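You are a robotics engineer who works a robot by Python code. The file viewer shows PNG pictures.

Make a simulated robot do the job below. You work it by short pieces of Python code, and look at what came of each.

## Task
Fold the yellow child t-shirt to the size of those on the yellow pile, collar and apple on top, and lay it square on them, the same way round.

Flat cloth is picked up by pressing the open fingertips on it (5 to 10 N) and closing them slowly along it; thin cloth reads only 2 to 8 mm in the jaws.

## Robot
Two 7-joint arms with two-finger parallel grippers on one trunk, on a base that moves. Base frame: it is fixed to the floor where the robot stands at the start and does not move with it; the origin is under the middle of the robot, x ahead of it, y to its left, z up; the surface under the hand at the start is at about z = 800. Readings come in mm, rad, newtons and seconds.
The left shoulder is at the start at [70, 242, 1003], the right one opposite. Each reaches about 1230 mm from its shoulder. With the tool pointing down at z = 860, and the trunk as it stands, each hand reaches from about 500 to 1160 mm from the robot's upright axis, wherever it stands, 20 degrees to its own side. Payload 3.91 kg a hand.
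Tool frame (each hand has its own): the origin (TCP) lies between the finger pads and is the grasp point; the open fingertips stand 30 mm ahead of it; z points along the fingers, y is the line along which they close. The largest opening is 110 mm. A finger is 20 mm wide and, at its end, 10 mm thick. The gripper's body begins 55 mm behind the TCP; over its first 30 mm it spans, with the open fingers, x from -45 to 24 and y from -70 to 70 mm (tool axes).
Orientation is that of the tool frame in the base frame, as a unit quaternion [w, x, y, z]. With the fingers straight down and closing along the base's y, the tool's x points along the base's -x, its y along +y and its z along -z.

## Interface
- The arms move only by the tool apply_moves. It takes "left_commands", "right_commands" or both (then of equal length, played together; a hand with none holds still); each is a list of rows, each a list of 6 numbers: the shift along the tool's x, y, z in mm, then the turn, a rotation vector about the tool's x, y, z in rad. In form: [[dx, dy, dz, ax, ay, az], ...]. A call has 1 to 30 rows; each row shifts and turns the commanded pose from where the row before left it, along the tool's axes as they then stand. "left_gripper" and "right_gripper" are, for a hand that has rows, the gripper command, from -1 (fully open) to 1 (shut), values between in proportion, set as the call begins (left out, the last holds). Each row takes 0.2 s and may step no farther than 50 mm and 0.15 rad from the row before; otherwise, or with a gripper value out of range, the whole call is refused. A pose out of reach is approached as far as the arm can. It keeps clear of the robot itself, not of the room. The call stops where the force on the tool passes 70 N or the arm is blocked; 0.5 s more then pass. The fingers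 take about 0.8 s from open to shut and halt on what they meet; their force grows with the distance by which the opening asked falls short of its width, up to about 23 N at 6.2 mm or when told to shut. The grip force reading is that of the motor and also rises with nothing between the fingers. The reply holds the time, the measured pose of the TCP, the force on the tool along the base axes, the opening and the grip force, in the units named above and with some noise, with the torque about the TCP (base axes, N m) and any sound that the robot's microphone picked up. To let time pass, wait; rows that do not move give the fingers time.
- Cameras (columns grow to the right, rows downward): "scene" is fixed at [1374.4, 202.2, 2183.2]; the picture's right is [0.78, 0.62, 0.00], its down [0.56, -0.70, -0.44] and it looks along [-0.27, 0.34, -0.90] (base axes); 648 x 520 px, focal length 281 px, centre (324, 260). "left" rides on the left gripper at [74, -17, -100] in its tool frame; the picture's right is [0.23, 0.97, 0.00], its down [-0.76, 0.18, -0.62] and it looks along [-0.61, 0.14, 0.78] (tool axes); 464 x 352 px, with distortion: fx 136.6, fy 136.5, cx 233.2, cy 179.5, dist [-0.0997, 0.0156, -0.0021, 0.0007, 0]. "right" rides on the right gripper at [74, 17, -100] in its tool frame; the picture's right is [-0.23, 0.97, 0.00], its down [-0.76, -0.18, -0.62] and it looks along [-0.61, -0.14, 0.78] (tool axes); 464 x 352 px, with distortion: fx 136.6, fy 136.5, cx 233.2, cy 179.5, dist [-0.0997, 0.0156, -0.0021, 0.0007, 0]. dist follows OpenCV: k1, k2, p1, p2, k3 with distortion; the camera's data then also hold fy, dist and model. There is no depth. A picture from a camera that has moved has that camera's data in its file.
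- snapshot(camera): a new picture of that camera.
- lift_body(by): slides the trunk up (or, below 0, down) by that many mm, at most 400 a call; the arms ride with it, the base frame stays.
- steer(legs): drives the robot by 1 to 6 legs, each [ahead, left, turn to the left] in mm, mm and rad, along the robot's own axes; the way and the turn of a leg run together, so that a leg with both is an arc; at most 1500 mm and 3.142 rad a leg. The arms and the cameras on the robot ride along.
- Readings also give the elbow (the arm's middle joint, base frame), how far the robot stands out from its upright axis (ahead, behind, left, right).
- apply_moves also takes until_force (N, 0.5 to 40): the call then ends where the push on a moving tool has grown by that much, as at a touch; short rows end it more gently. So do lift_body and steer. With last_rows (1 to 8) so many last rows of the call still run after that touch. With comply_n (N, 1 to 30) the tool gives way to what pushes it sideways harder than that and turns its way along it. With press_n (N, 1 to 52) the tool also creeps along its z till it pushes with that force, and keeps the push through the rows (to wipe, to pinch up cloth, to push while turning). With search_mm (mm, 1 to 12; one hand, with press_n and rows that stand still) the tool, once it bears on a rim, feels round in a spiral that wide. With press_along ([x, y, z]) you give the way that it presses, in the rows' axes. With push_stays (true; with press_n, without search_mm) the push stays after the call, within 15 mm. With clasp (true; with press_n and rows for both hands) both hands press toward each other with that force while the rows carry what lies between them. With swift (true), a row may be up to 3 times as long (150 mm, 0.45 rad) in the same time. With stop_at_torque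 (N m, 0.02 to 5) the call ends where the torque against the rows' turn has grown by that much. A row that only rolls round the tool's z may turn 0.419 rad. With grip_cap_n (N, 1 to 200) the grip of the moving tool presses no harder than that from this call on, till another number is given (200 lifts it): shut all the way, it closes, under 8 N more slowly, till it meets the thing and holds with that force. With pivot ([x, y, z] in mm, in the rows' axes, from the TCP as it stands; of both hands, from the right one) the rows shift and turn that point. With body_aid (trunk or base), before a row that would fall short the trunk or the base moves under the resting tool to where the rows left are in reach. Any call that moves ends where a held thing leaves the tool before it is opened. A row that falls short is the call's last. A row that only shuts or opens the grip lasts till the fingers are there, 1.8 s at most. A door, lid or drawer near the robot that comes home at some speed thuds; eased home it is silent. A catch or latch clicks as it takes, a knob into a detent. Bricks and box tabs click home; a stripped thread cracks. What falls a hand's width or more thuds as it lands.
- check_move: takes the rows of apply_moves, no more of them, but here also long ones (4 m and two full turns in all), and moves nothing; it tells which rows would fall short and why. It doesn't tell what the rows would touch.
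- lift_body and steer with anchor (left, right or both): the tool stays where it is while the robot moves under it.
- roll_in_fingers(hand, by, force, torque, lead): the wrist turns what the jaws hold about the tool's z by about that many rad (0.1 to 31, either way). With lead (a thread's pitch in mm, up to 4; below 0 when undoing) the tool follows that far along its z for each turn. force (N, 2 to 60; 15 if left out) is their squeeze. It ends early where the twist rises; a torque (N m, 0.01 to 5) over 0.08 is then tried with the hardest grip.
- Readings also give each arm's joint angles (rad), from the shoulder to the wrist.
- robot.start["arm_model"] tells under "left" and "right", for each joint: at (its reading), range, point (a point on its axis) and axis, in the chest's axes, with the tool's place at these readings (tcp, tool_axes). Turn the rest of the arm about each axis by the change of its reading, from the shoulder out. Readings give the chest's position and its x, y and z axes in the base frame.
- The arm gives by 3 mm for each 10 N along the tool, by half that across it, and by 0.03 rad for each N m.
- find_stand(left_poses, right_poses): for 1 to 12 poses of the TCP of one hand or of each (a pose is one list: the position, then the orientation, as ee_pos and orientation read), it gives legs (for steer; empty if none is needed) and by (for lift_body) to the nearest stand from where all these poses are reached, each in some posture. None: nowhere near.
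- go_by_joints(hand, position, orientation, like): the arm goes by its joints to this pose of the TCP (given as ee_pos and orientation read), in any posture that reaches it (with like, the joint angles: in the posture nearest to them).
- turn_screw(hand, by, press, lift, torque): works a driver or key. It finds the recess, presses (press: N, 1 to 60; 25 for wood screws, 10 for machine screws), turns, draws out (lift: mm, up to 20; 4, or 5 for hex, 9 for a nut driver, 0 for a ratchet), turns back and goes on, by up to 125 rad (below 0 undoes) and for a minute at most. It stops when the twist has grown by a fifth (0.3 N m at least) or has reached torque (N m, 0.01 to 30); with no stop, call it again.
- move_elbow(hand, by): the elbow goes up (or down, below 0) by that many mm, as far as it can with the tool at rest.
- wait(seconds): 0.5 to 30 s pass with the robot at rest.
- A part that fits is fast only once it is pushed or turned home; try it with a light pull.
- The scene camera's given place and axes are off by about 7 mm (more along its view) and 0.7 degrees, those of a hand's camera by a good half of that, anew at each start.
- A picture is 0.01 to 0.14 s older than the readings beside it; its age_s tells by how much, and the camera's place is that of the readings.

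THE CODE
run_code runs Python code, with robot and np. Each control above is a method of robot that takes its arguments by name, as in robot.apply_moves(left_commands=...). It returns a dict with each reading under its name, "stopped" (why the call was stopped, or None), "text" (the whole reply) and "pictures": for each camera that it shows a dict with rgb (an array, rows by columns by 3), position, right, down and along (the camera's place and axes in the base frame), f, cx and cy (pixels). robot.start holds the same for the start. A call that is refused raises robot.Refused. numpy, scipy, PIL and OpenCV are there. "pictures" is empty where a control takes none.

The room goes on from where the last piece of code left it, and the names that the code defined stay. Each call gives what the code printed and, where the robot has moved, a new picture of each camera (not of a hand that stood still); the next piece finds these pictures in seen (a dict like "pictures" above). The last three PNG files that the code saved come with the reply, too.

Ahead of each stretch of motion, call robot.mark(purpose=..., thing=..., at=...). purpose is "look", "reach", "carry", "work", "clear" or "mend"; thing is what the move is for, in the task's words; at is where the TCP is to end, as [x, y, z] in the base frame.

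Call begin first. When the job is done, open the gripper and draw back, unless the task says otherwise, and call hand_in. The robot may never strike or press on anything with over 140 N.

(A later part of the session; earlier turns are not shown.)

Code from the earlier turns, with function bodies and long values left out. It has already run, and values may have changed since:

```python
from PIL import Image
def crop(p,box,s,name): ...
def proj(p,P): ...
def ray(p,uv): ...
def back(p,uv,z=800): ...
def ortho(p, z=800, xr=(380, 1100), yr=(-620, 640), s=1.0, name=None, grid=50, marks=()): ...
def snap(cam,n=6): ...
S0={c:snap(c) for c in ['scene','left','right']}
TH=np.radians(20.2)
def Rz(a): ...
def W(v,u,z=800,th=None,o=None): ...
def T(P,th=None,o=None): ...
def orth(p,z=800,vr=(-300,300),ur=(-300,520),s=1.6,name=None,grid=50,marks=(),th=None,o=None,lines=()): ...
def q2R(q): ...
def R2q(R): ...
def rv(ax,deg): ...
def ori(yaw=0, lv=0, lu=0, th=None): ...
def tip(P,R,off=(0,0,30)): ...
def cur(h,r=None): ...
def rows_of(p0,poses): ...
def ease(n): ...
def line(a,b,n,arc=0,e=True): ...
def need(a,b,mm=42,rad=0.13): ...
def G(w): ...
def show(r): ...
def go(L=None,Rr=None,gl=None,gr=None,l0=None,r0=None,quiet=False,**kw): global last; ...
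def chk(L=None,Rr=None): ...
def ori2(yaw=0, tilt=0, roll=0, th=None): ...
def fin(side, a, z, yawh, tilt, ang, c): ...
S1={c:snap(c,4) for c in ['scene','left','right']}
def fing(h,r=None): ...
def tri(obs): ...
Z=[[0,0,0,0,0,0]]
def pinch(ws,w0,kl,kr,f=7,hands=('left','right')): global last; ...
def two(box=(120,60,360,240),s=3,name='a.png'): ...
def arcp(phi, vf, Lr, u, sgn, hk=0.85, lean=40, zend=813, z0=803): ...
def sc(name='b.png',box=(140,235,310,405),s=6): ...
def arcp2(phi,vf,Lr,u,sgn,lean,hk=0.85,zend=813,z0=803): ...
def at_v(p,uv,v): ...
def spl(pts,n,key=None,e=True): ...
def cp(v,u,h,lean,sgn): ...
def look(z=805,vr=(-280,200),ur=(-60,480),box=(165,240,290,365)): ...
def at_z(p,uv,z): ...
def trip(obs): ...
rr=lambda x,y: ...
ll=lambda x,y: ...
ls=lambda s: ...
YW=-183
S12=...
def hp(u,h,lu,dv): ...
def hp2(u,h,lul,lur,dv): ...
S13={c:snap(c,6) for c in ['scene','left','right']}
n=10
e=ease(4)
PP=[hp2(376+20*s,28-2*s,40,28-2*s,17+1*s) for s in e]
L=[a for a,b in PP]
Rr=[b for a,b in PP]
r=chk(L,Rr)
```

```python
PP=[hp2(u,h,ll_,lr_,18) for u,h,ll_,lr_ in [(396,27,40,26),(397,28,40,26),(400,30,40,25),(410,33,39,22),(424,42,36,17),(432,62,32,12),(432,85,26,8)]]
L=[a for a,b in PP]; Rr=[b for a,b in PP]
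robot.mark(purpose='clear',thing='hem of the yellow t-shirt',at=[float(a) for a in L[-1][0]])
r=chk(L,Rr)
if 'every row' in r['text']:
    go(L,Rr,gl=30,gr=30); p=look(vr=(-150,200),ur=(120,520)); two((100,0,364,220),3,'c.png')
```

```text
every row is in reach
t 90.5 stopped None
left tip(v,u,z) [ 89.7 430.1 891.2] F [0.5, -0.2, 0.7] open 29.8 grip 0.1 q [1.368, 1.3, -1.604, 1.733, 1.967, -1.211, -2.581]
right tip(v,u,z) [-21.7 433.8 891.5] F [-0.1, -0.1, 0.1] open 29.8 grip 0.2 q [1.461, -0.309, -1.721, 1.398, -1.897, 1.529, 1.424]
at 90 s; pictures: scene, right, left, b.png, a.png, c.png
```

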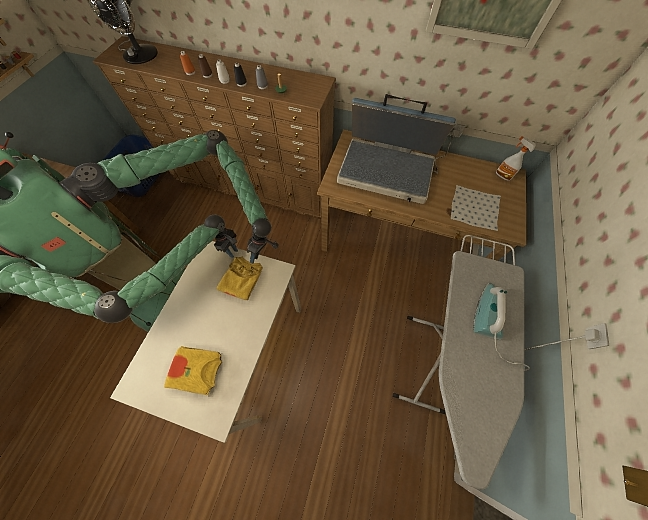

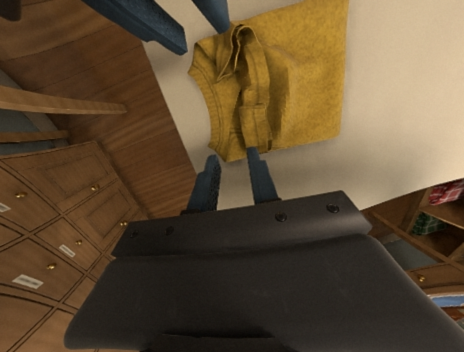

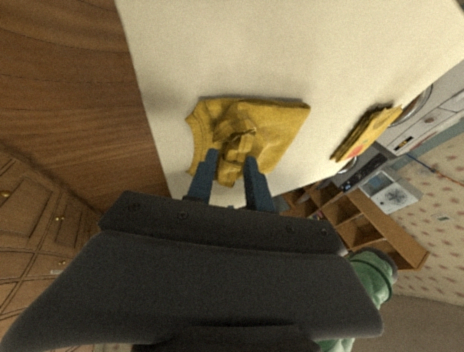

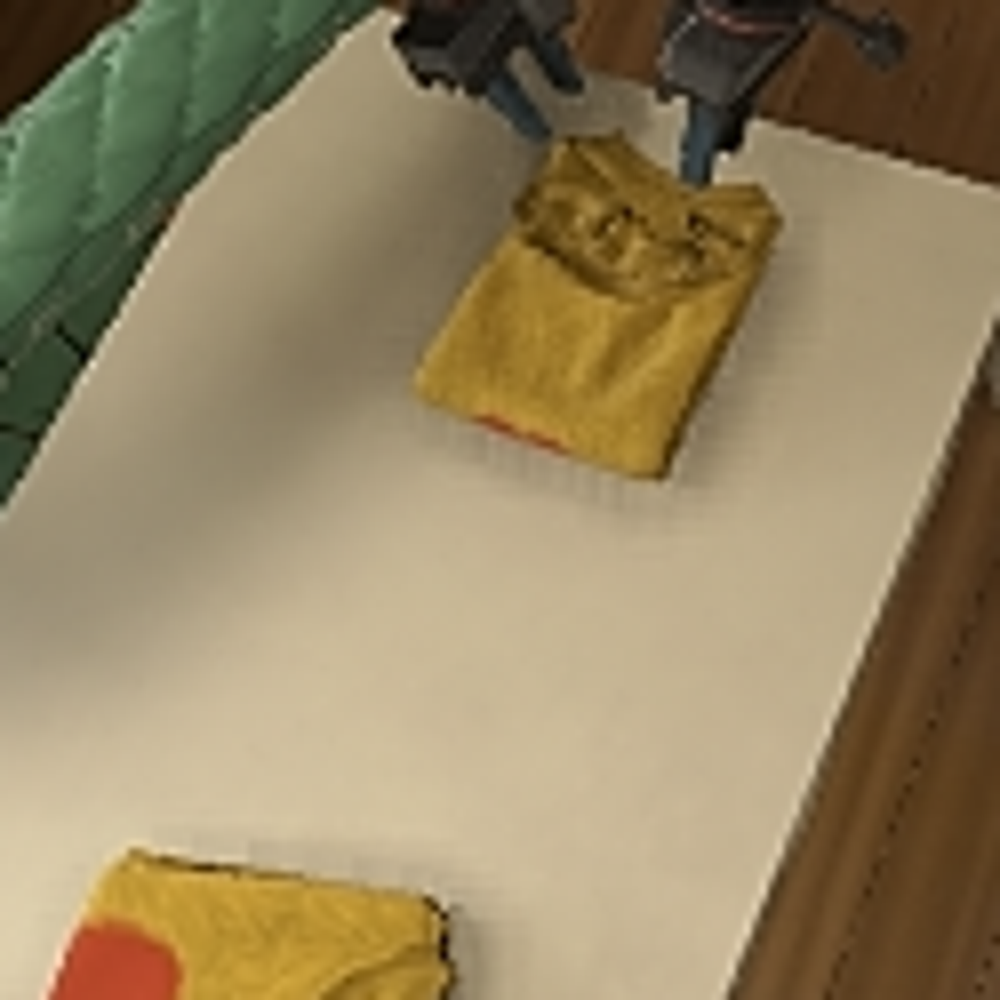

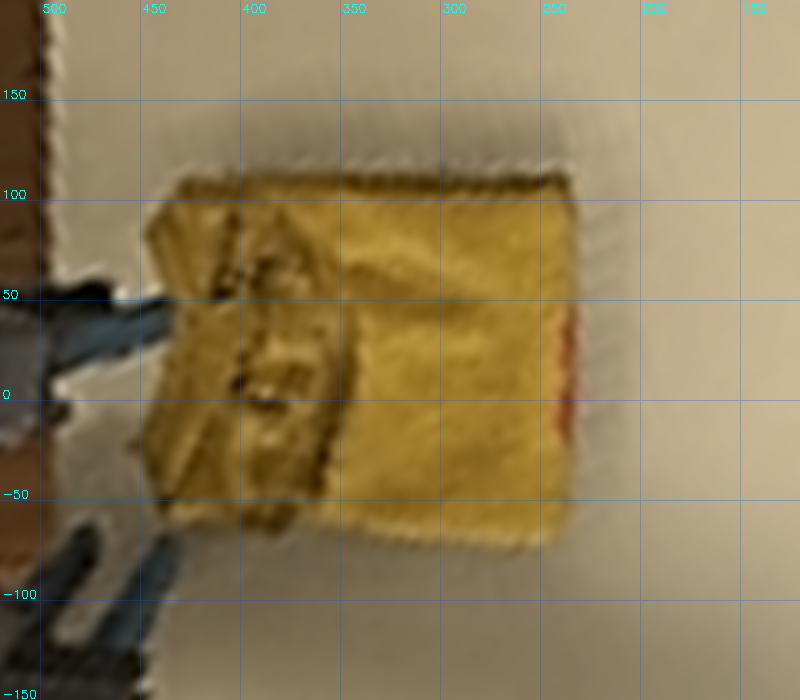

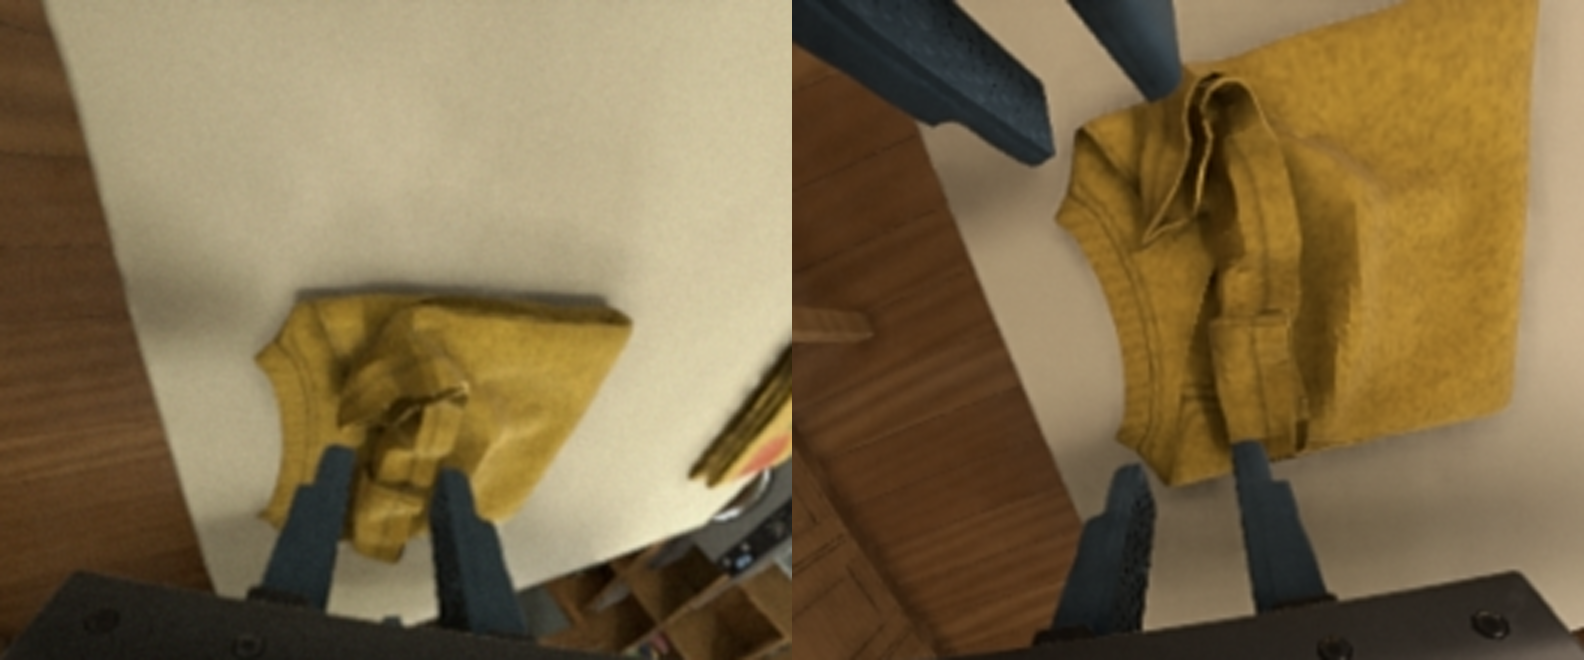

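```python
S14={c:snap(c,10) for c in ['scene','left','right']}
crop(S14['right'],(180,10,310,170),7,'a.png');crop(S14['left'],(180,85,300,195),9,'b.png')
a=orth(S14['left'],z=850,vr=(-80,140),ur=(320,480),s=4,grid=20); b=orth(S14['right'],z=850,vr=(-80,140),ur=(320,480),s=4,grid=20)
Image.fromarray(np.hstack([a,b])).save('c.png')
print(T(S14['left']['position']),T(S14['right']['position']))
```

```text
[189.18349764 492.46533301 986.6       ] [  22.03571389  433.77105403 1036.        ]
at 90 s; pictures: a.png, b.png, c.png
```

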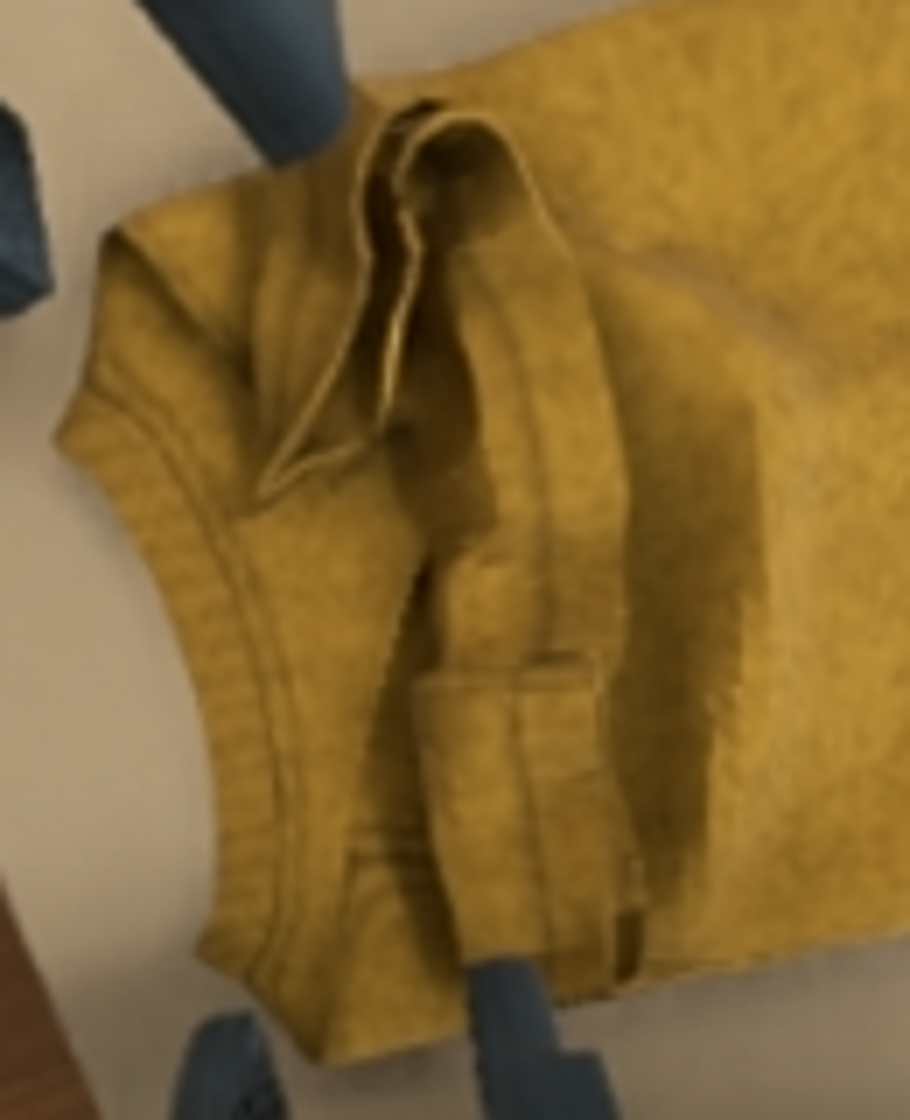

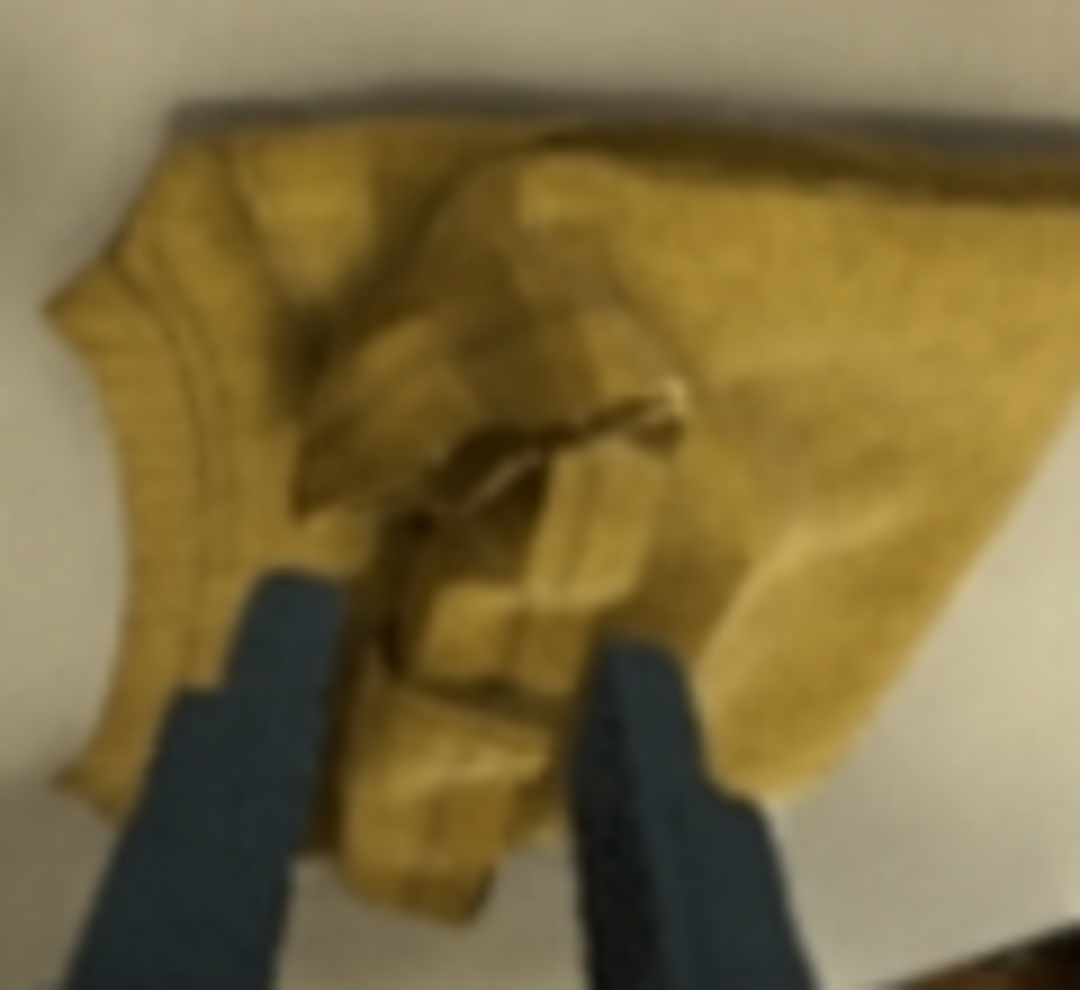

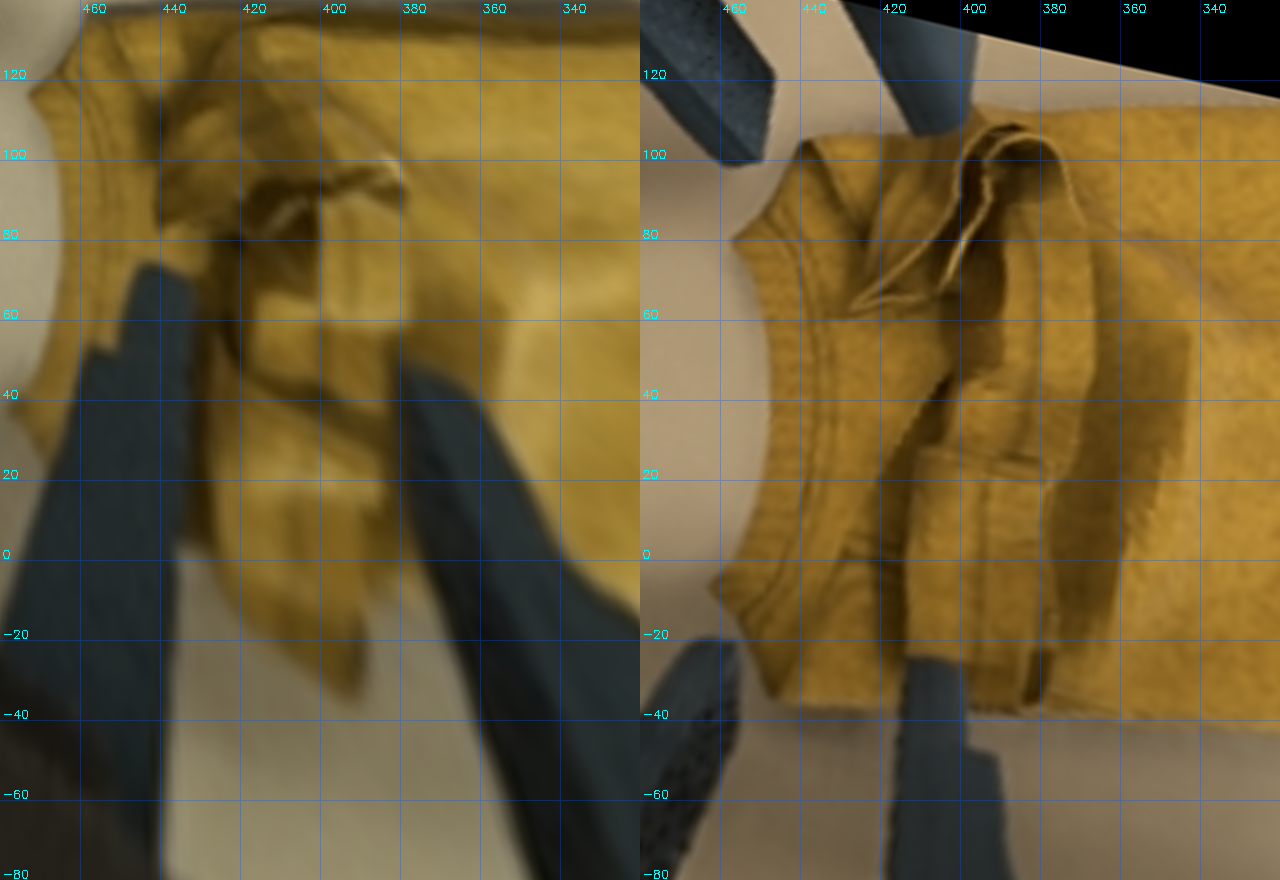

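```python
for nm,a,b in [('far flap corner',(83,441),(62,427)),('far roll top',(100,382),(107,385)),('near seam hem',(22,384),(21,378)),('near seam crease',(45,423),(27,410)),('near corner',(-35,391),(-38,384)),('mid',(59,378),(48,367)),('hem far',(87,380),(82,369)),('collar far',(117,472),(80,457)),('collar near',(38,478),(-6,463)),('kink',(66,416),(42,401))]:
    print(nm,tri([(S14['left'],*a,850),(S14['right'],*b,850)]))
```

```text
far flap corner (array([ 65.9, 429.2, 826.9]), [3.2, 3.2])
far roll top (array([104.1, 386.8, 856.2]), [0.2, 0.2])
near seam hem (array([ 20.1, 379.9, 848.4]), [2.5, 2.5])
near seam crease (array([ 26.4, 410.6, 831.9]), [3.1, 3.1])
near corner (array([-39.8, 385.8, 846.9]), [2.8, 2.8])
mid (array([ 48.4, 365.6, 838.8]), [2.6, 2.6])
hem far (array([ 82.3, 370.3, 843.4]), [3.7, 3.7])
collar far (array([ 93.6, 463.9, 804.9]), [1.4, 1.4])
collar near (array([-13.5, 471.7, 802.9]), [1.4, 1.4])
kink (array([ 43.7, 399.1, 824.8]), [2.7, 2.7])
at 90 s; pictures: none, as the robot has not moved
```

```python
def lp(v,u,z,lu): return tip(W(v,u,z),ori(YW,lv=12,lu=lu))
def rp(v,u,z,lu): return tip(W(v,u,z),ori(YW,lv=-12,lu=lu))
n=14; key=[0,.38,.66,.84,1]
L=[lp(*a) for a in spl([(90,430,891,26),(89,392,890,-8),(88,368,876,-30),(86,381,855,-32),(85,393,837,-32)],n,key)]
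Rr=[rp(*a) for a in spl([(-22,434,891,8),(-24,392,888,-22),(-26,366,871,-40),(-24,383,851,-42),(-23,398,835,-42)],n,key)]
robot.mark(purpose='mend',thing='curled hem of the yellow t-shirt',at=[float(a) for a in L[-1][0]])
r=chk(L+[lp(85,410,845,0),lp(85,425,828,42)],Rr+[rp(-23,412,843,-10),rp(-23,428,828,17)])
if 'every row' in r['text']:
    go(L,Rr,gl=44,gr=28); p=look(vr=(-150,200),ur=(120,520)); two((130,0,334,220),4,'c.png')
```

```text
every row is in reach
t 93.9 stopped None
left tip(v,u,z) [ 84.8 392.2 836.7] F [0.0, -0.6, -0.1] open 43.8 grip 0.1 q [1.511, 0.918, -1.89, 1.679, 1.45, -1.798, -1.998]
right tip(v,u,z) [-22.3 398.4 835.1] F [-0.2, -0.4, 0.5] open 29.8 grip 0.1 q [1.105, 0.066, -1.522, 1.628, -1.983, 0.848, 1.304]
at 94 s; pictures: scene, right, left, b.png, a.png, c.png
```

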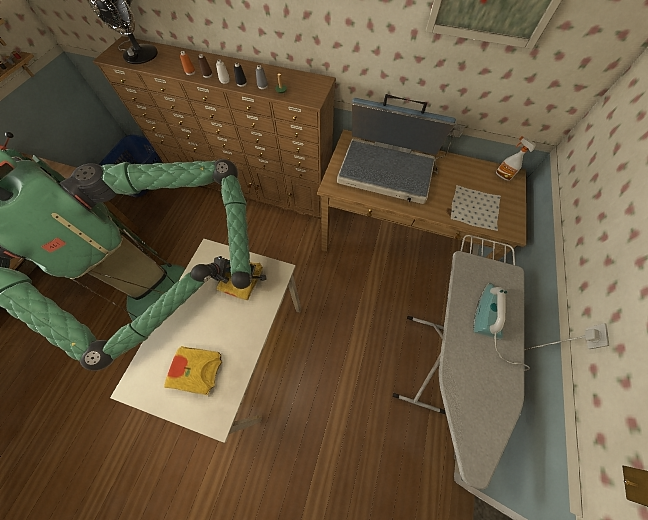

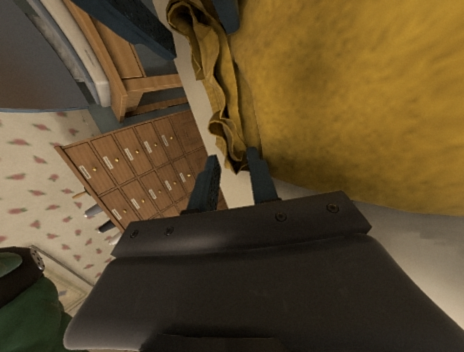

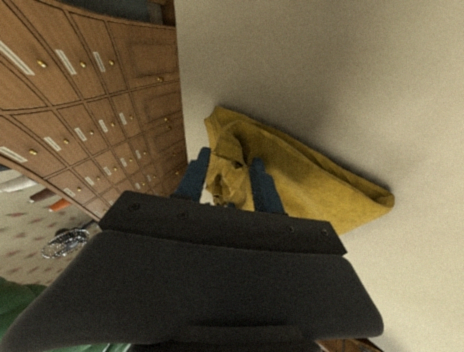

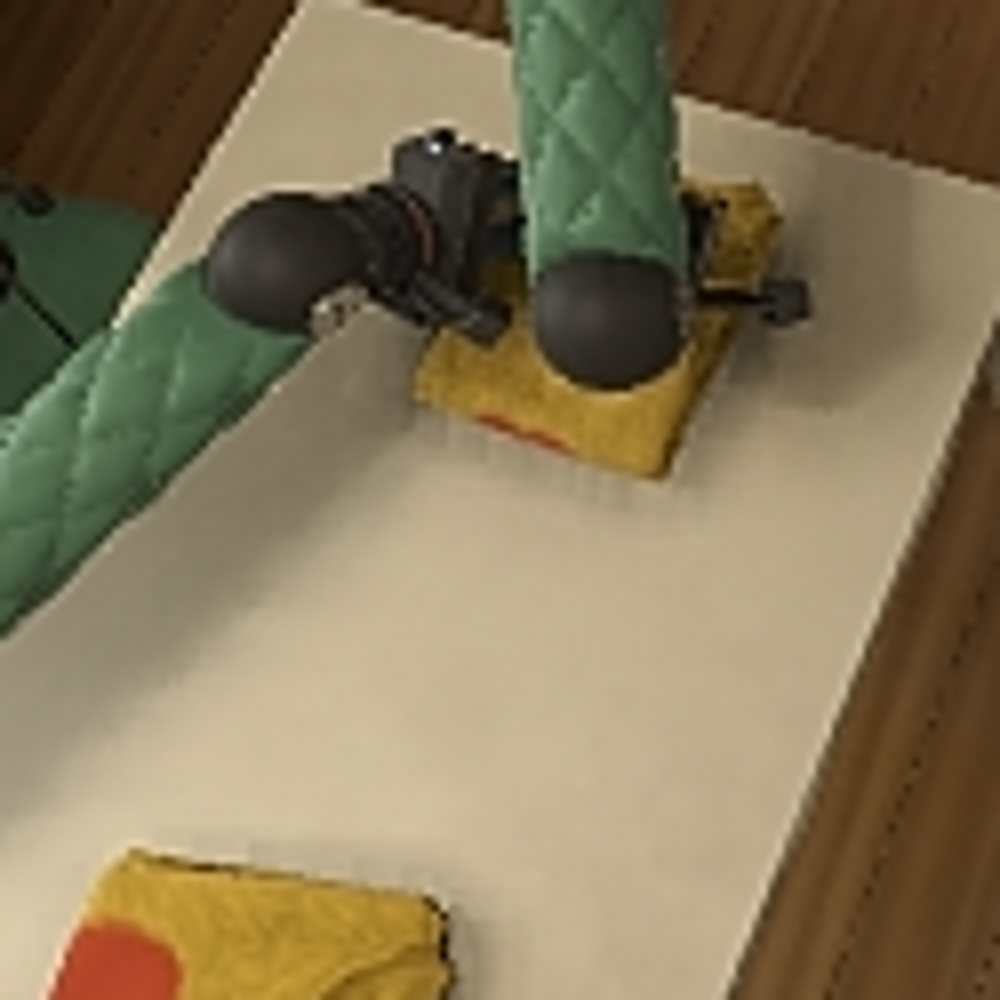

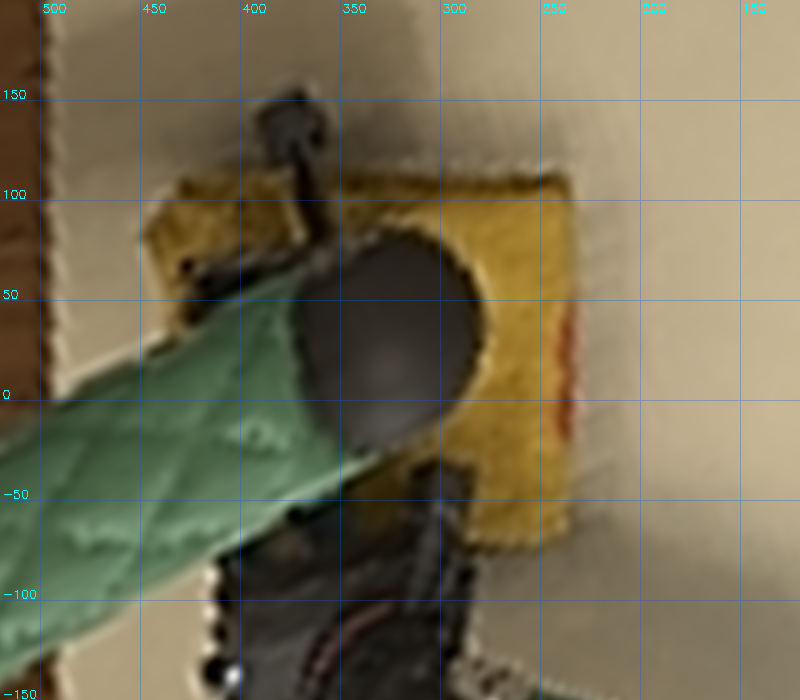

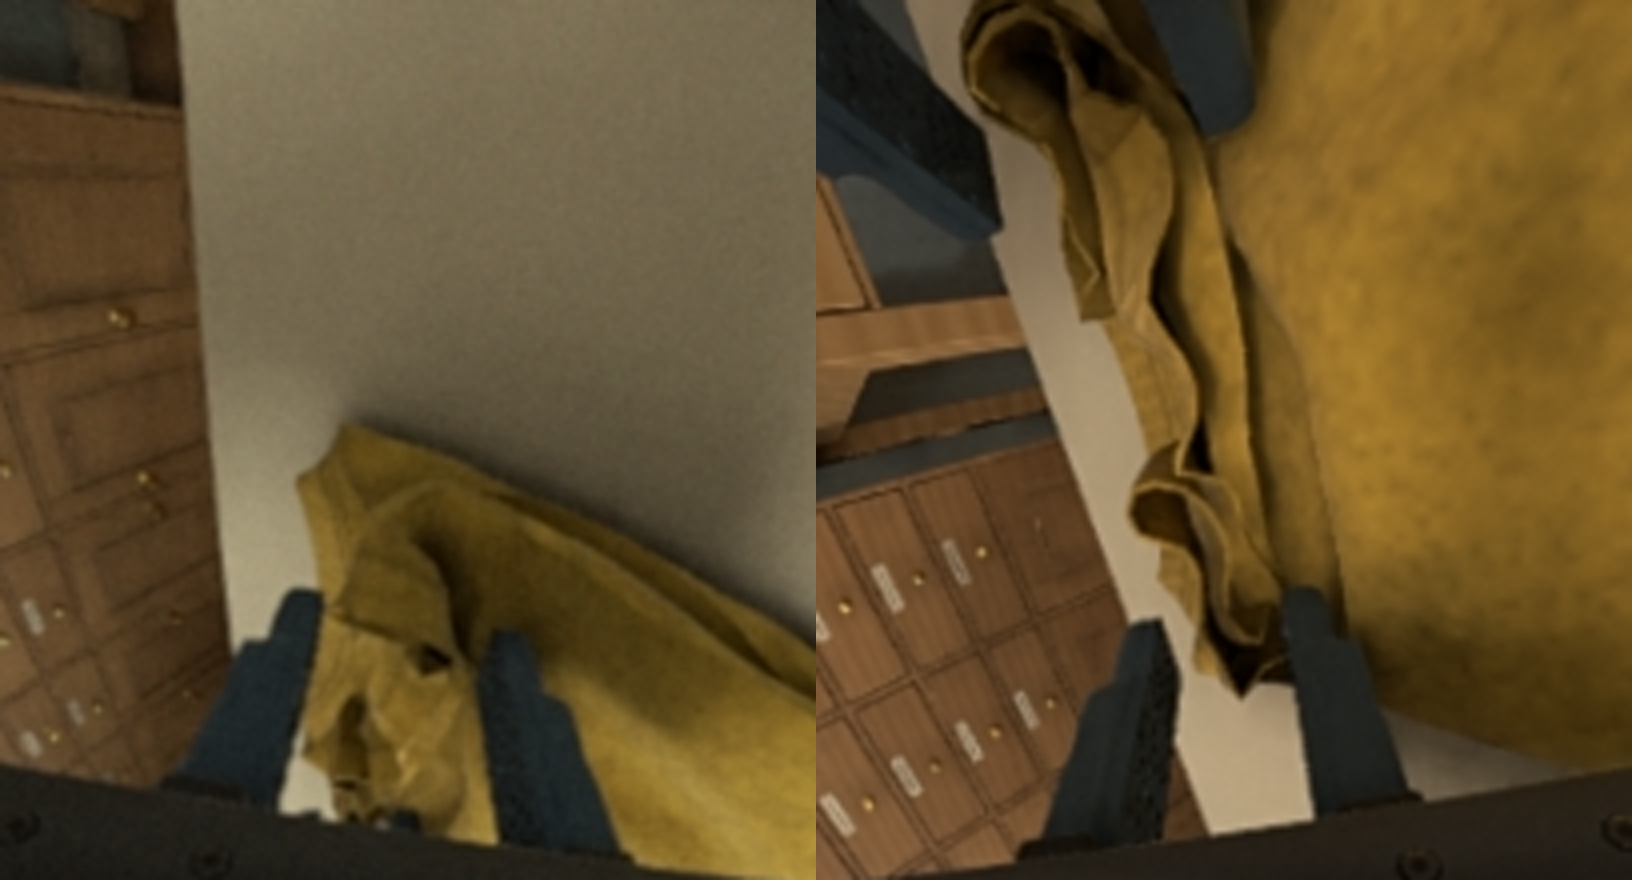

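```python
last=robot.apply_moves(left_commands=Z*4,right_commands=Z*4,left_gripper=1,right_gripper=1); show(last)
n=12; key=[0,.45,.75,1]
L=[lp(*a) for a in spl([(85,392,837,-32),(85,407,842,2),(85,419,836,25),(85,426,826,42)],n,key)]
Rr=[rp(*a) for a in spl([(-22,398,835,-42),(-23,412,841,-14),(-23,422,835,4),(-23,430,826,17)],n,key)]
robot.mark(purpose='mend',thing='turn the curled hem of the yellow t-shirt down flat',at=[float(a) for a in L[-1][0]])
r=chk(L,Rr)
if 'every row' in r['text']:
    go(L,Rr); p=look(vr=(-150,200),ur=(120,520)); two((130,0,334,220),4,'c.png')
```

```text
t 99.8 stopped None
left tip(v,u,z) [ 85.2 392.7 837.2] F [-0.2, -0.3, -0.6] open 5.1 grip 3.4 q [1.511, 0.92, -1.888, 1.679, 1.452, -1.798, -2.0]
right tip(v,u,z) [-22.5 398.1 835. ] F [-0.2, -0.7, -0.1] open 0.0 grip 18.6 q [1.105, 0.068, -1.522, 1.63, -1.983, 0.85, 1.304]
every row is in reach
t 102.7 stopped None
left tip(v,u,z) [ 84.9 425.7 825.4] F [0.1, 0.3, 0.7] open 4.9 grip 2.7 q [1.178, 1.302, -1.56, 1.649, 2.25, -1.023, -2.932]
right tip(v,u,z) [-23.  430.4 826.4] F [-0.3, -0.1, 0.1] open 0.0 grip 17.9 q [1.403, -0.375, -1.817, 1.3, -1.95, 1.587, 1.398]
at 103 s; pictures: scene, right, left, b.png, a.png, c.png
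```

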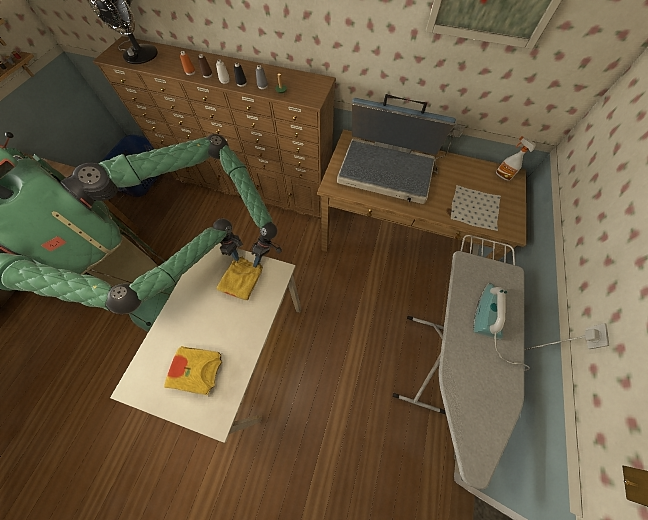

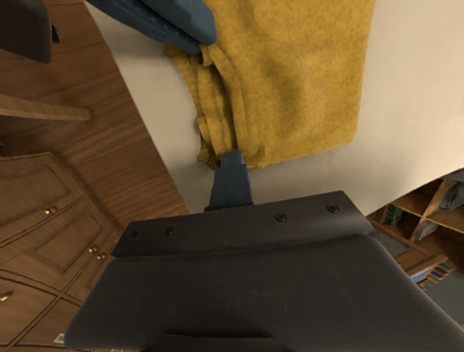

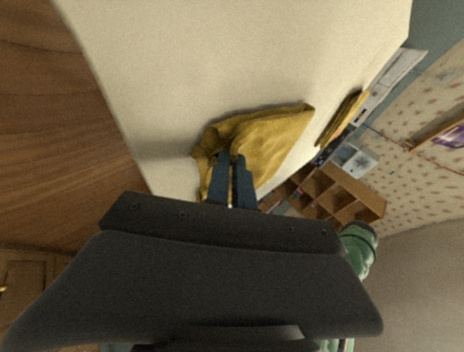

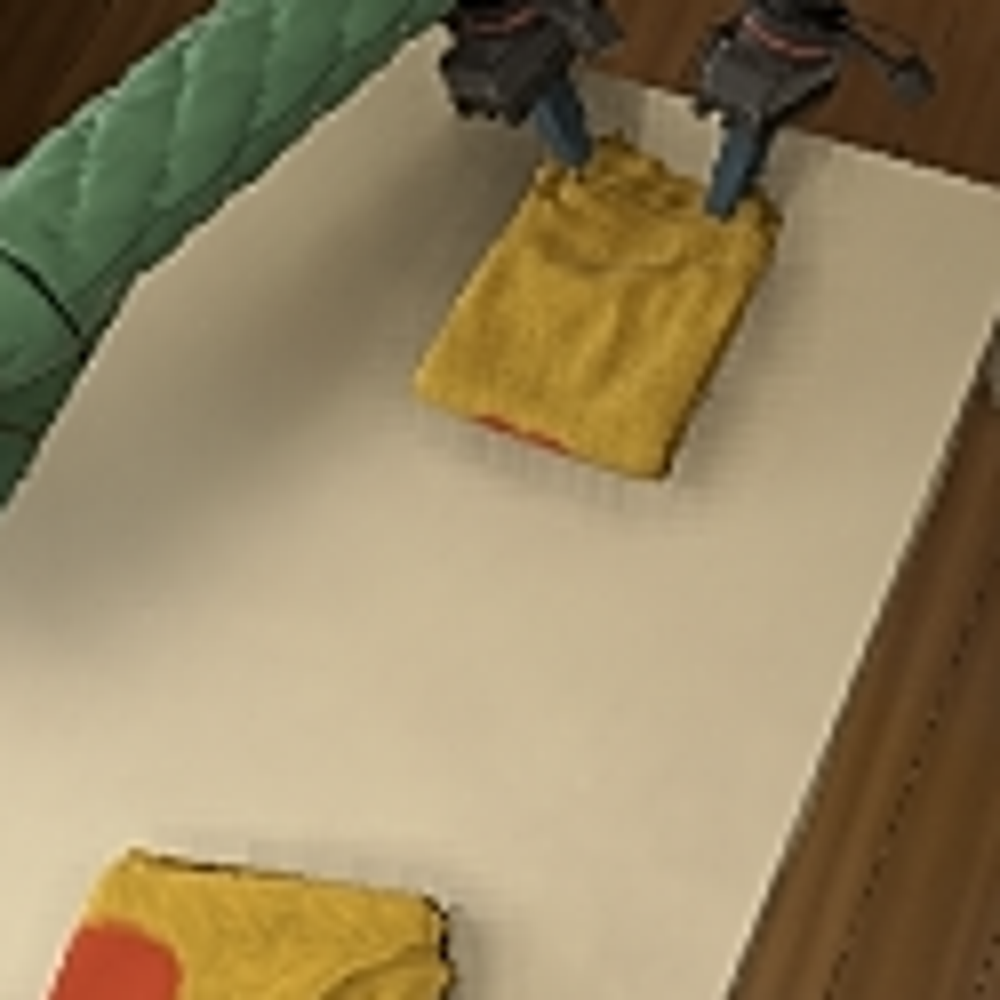

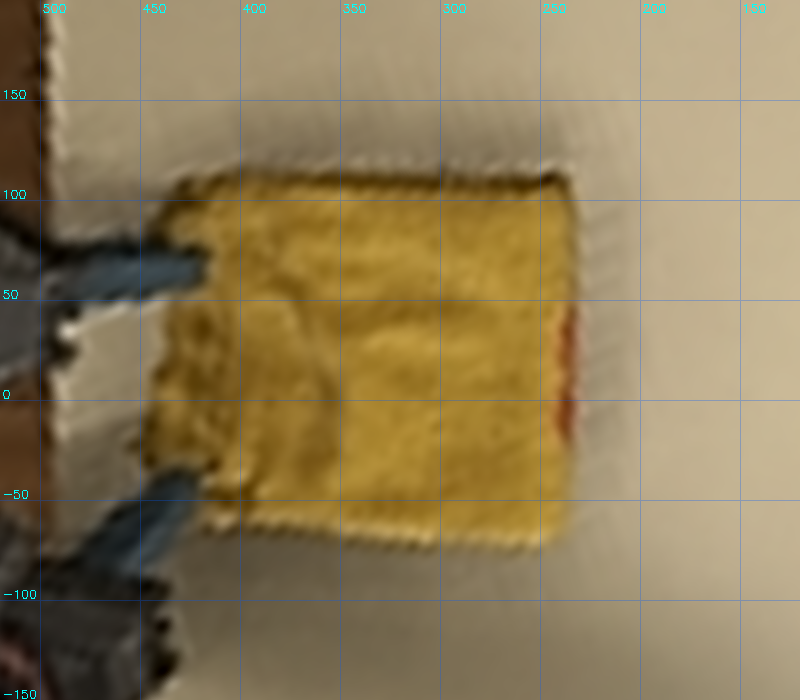

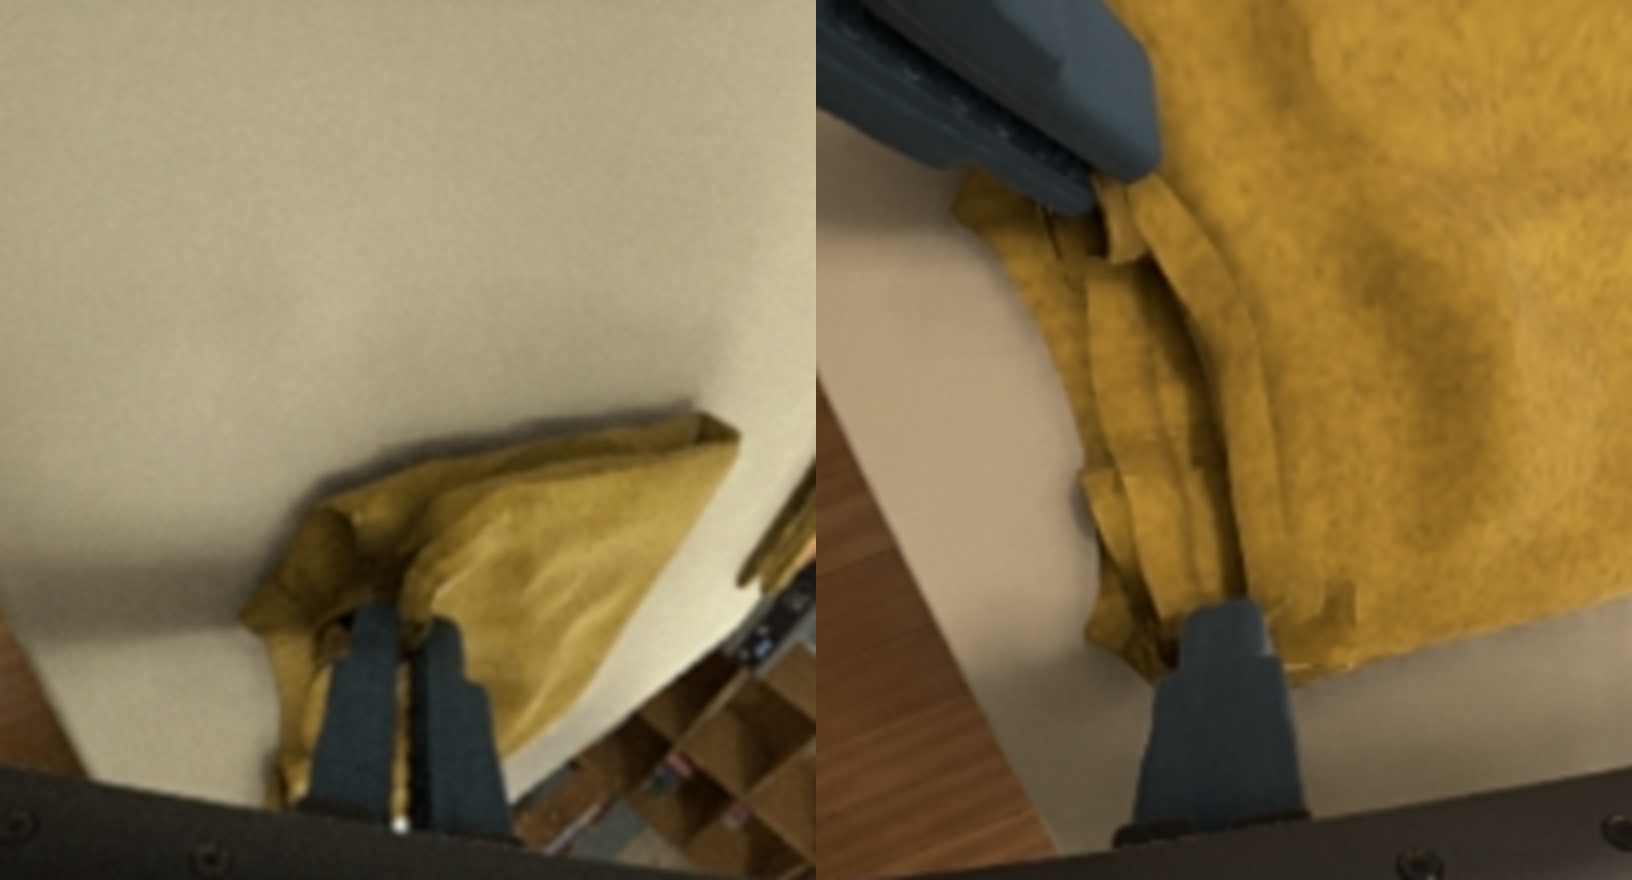

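```python
L=[lp(*a) for a in [(85,426,827,42),(85,427,829,42),(85,430,832,41),(85,440,842,39),(85,448,860,33)]]
Rr=[rp(*a) for a in [(-23,431,829,17),(-23,433,835,16),(-23,434,843,15),(-23,434,853,13),(-23,432,866,10)]]
robot.mark(purpose='clear',thing='hem of the yellow t-shirt',at=[float(a) for a in L[-1][0]])
r=chk(L,Rr); go(L,Rr,gl=24,quiet=True)
n=15; key=[0,.25,.65,1]
L=[lp(*a) for a in spl([(85,448,860,33),(84,410,892,16),(82,290,893,-18),(81,212,862,-38)],n,key)]
Rr=[rp(*a) for a in spl([(-23,432,866,10),(-25,400,893,0),(-28,288,893,-22),(-29,214,862,-38)],n,key)]
robot.mark(purpose='reach',thing='folded edge of the yellow t-shirt',at=[float(a) for a in L[-1][0]])
r=chk(L,Rr)
if 'every row' in r['text']:
    go(L,Rr,gl=42,gr=42); p=look(vr=(-150,200),ur=(120,520)); two((60,0,404,220),2.5,'c.png')
```

```text
every row is in reach
every row is in reach
t 107.7 stopped None
left tip(v,u,z) [ 80.8 212.4 861.7] F [-0.2, -0.4, -0.8] open 41.9 grip 0.0 q [1.611, 0.572, -2.019, 1.52, 1.655, -1.831, -1.84]
right tip(v,u,z) [-29.1 214.6 861.4] F [0.0, -0.1, -0.3] open 42.0 grip 0.0 q [1.157, 0.351, -1.48, 1.801, -1.843, 0.916, 1.155]
at 108 s; pictures: scene, right, left, b.png, a.png, c.png
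```

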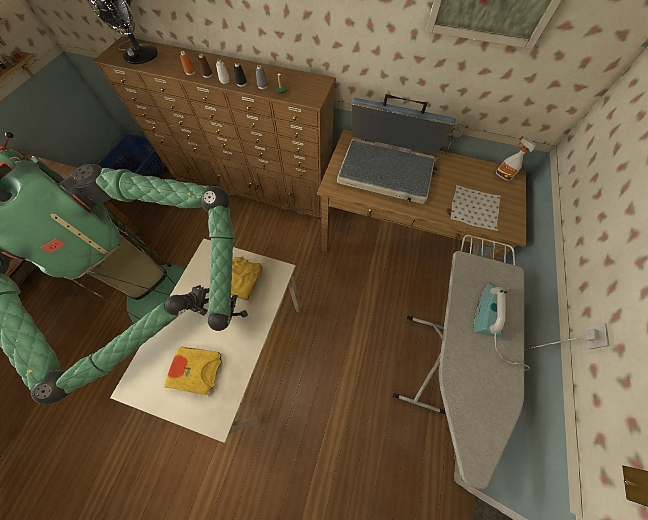

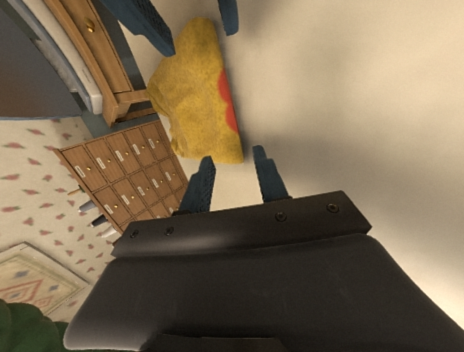

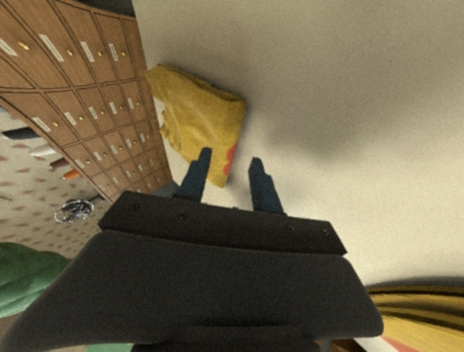

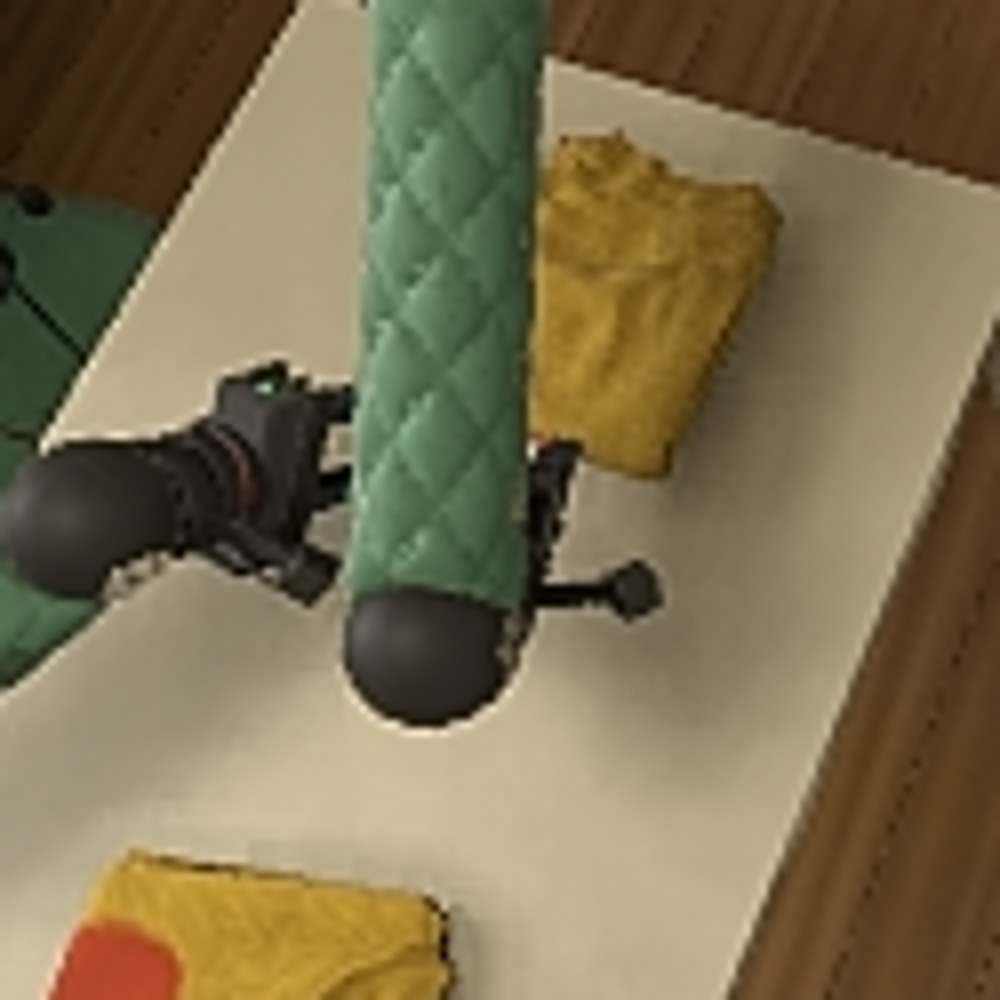

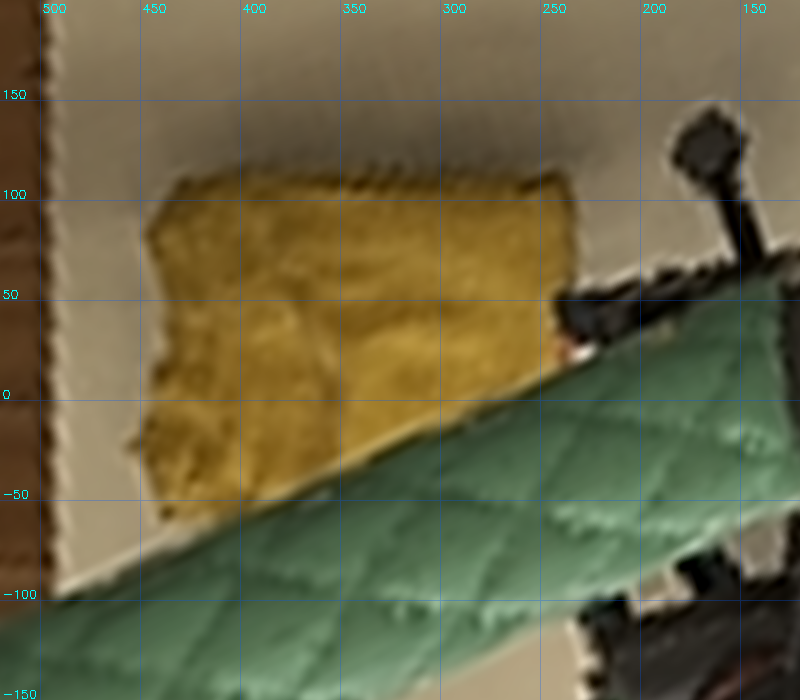

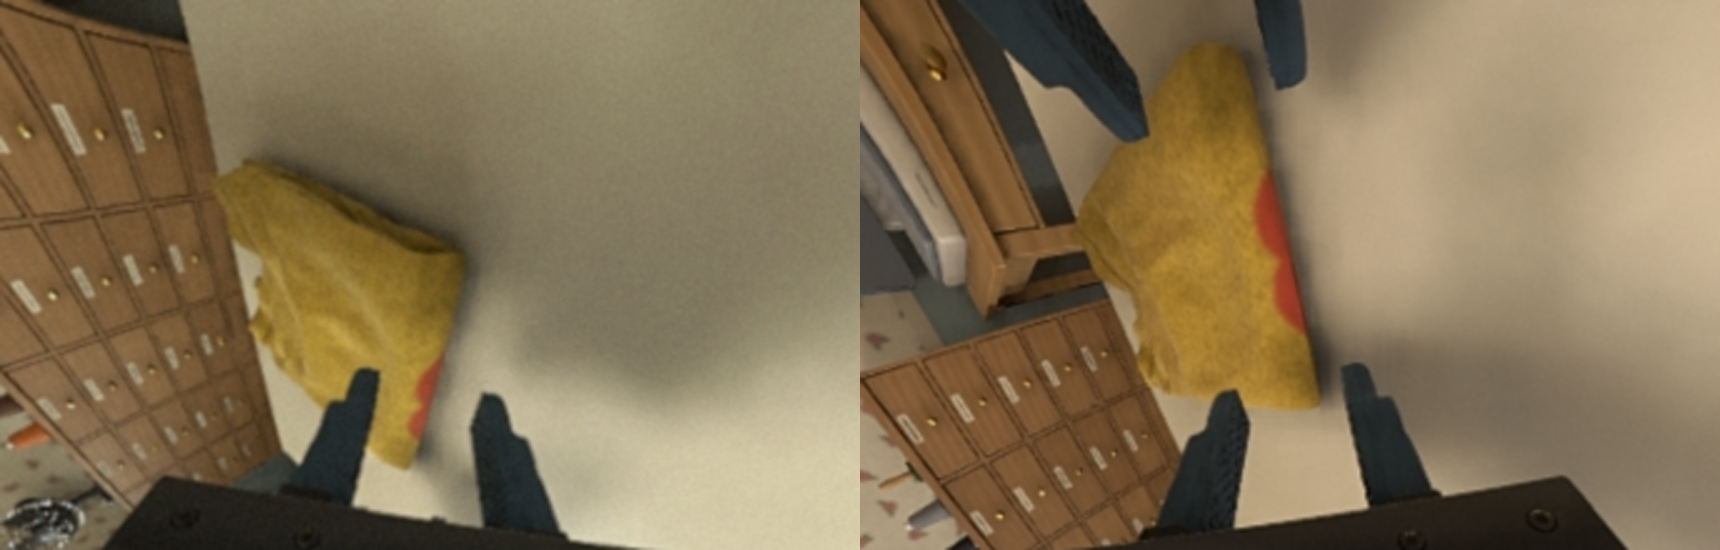

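```python
S15={c:snap(c,8) for c in ['scene','left','right']}
a=orth(S15['left'],z=812,vr=(-90,150),ur=(200,340),s=4,grid=20); b=orth(S15['right'],z=812,vr=(-90,150),ur=(200,340),s=4,grid=20); c=orth(S14['right'],z=812,vr=(-90,150),ur=(200,340),s=4,grid=20)
Image.fromarray(np.hstack([a,b,c])).save('a.png')
print([T(p['position']).round() for p in (S15['left'],S15['right'],S14['right'],S12['left'],S12['right'])])
PTH=TH+np.radians(9.5); PC=W(35,-133)[:2]
ims=[orth(p,z=831,vr=(-140,140),ur=(-120,120),s=2.6,grid=20,th=PTH,o=PC) for p in (S12['right'],S12['left'],S0['right'])]
Image.fromarray(np.hstack(ims)).save('b.png')
ims=[orth(p,z=831,vr=(-140,140),ur=(-120,120),s=2.6,grid=20,th=PTH,o=PC) for p in (S1['right'],S0['scene'],S15['scene'])]
Image.fromarray(np.hstack(ims)).save('c.png')
```

```text
[array([181., 155., 958.]), array([ 14., 111., 961.]), array([  22.,  434., 1036.]), array([169.,  54., 974.]), array([   2.,   25., 1005.])]
at 108 s; pictures: a.png, b.png, c.png
```

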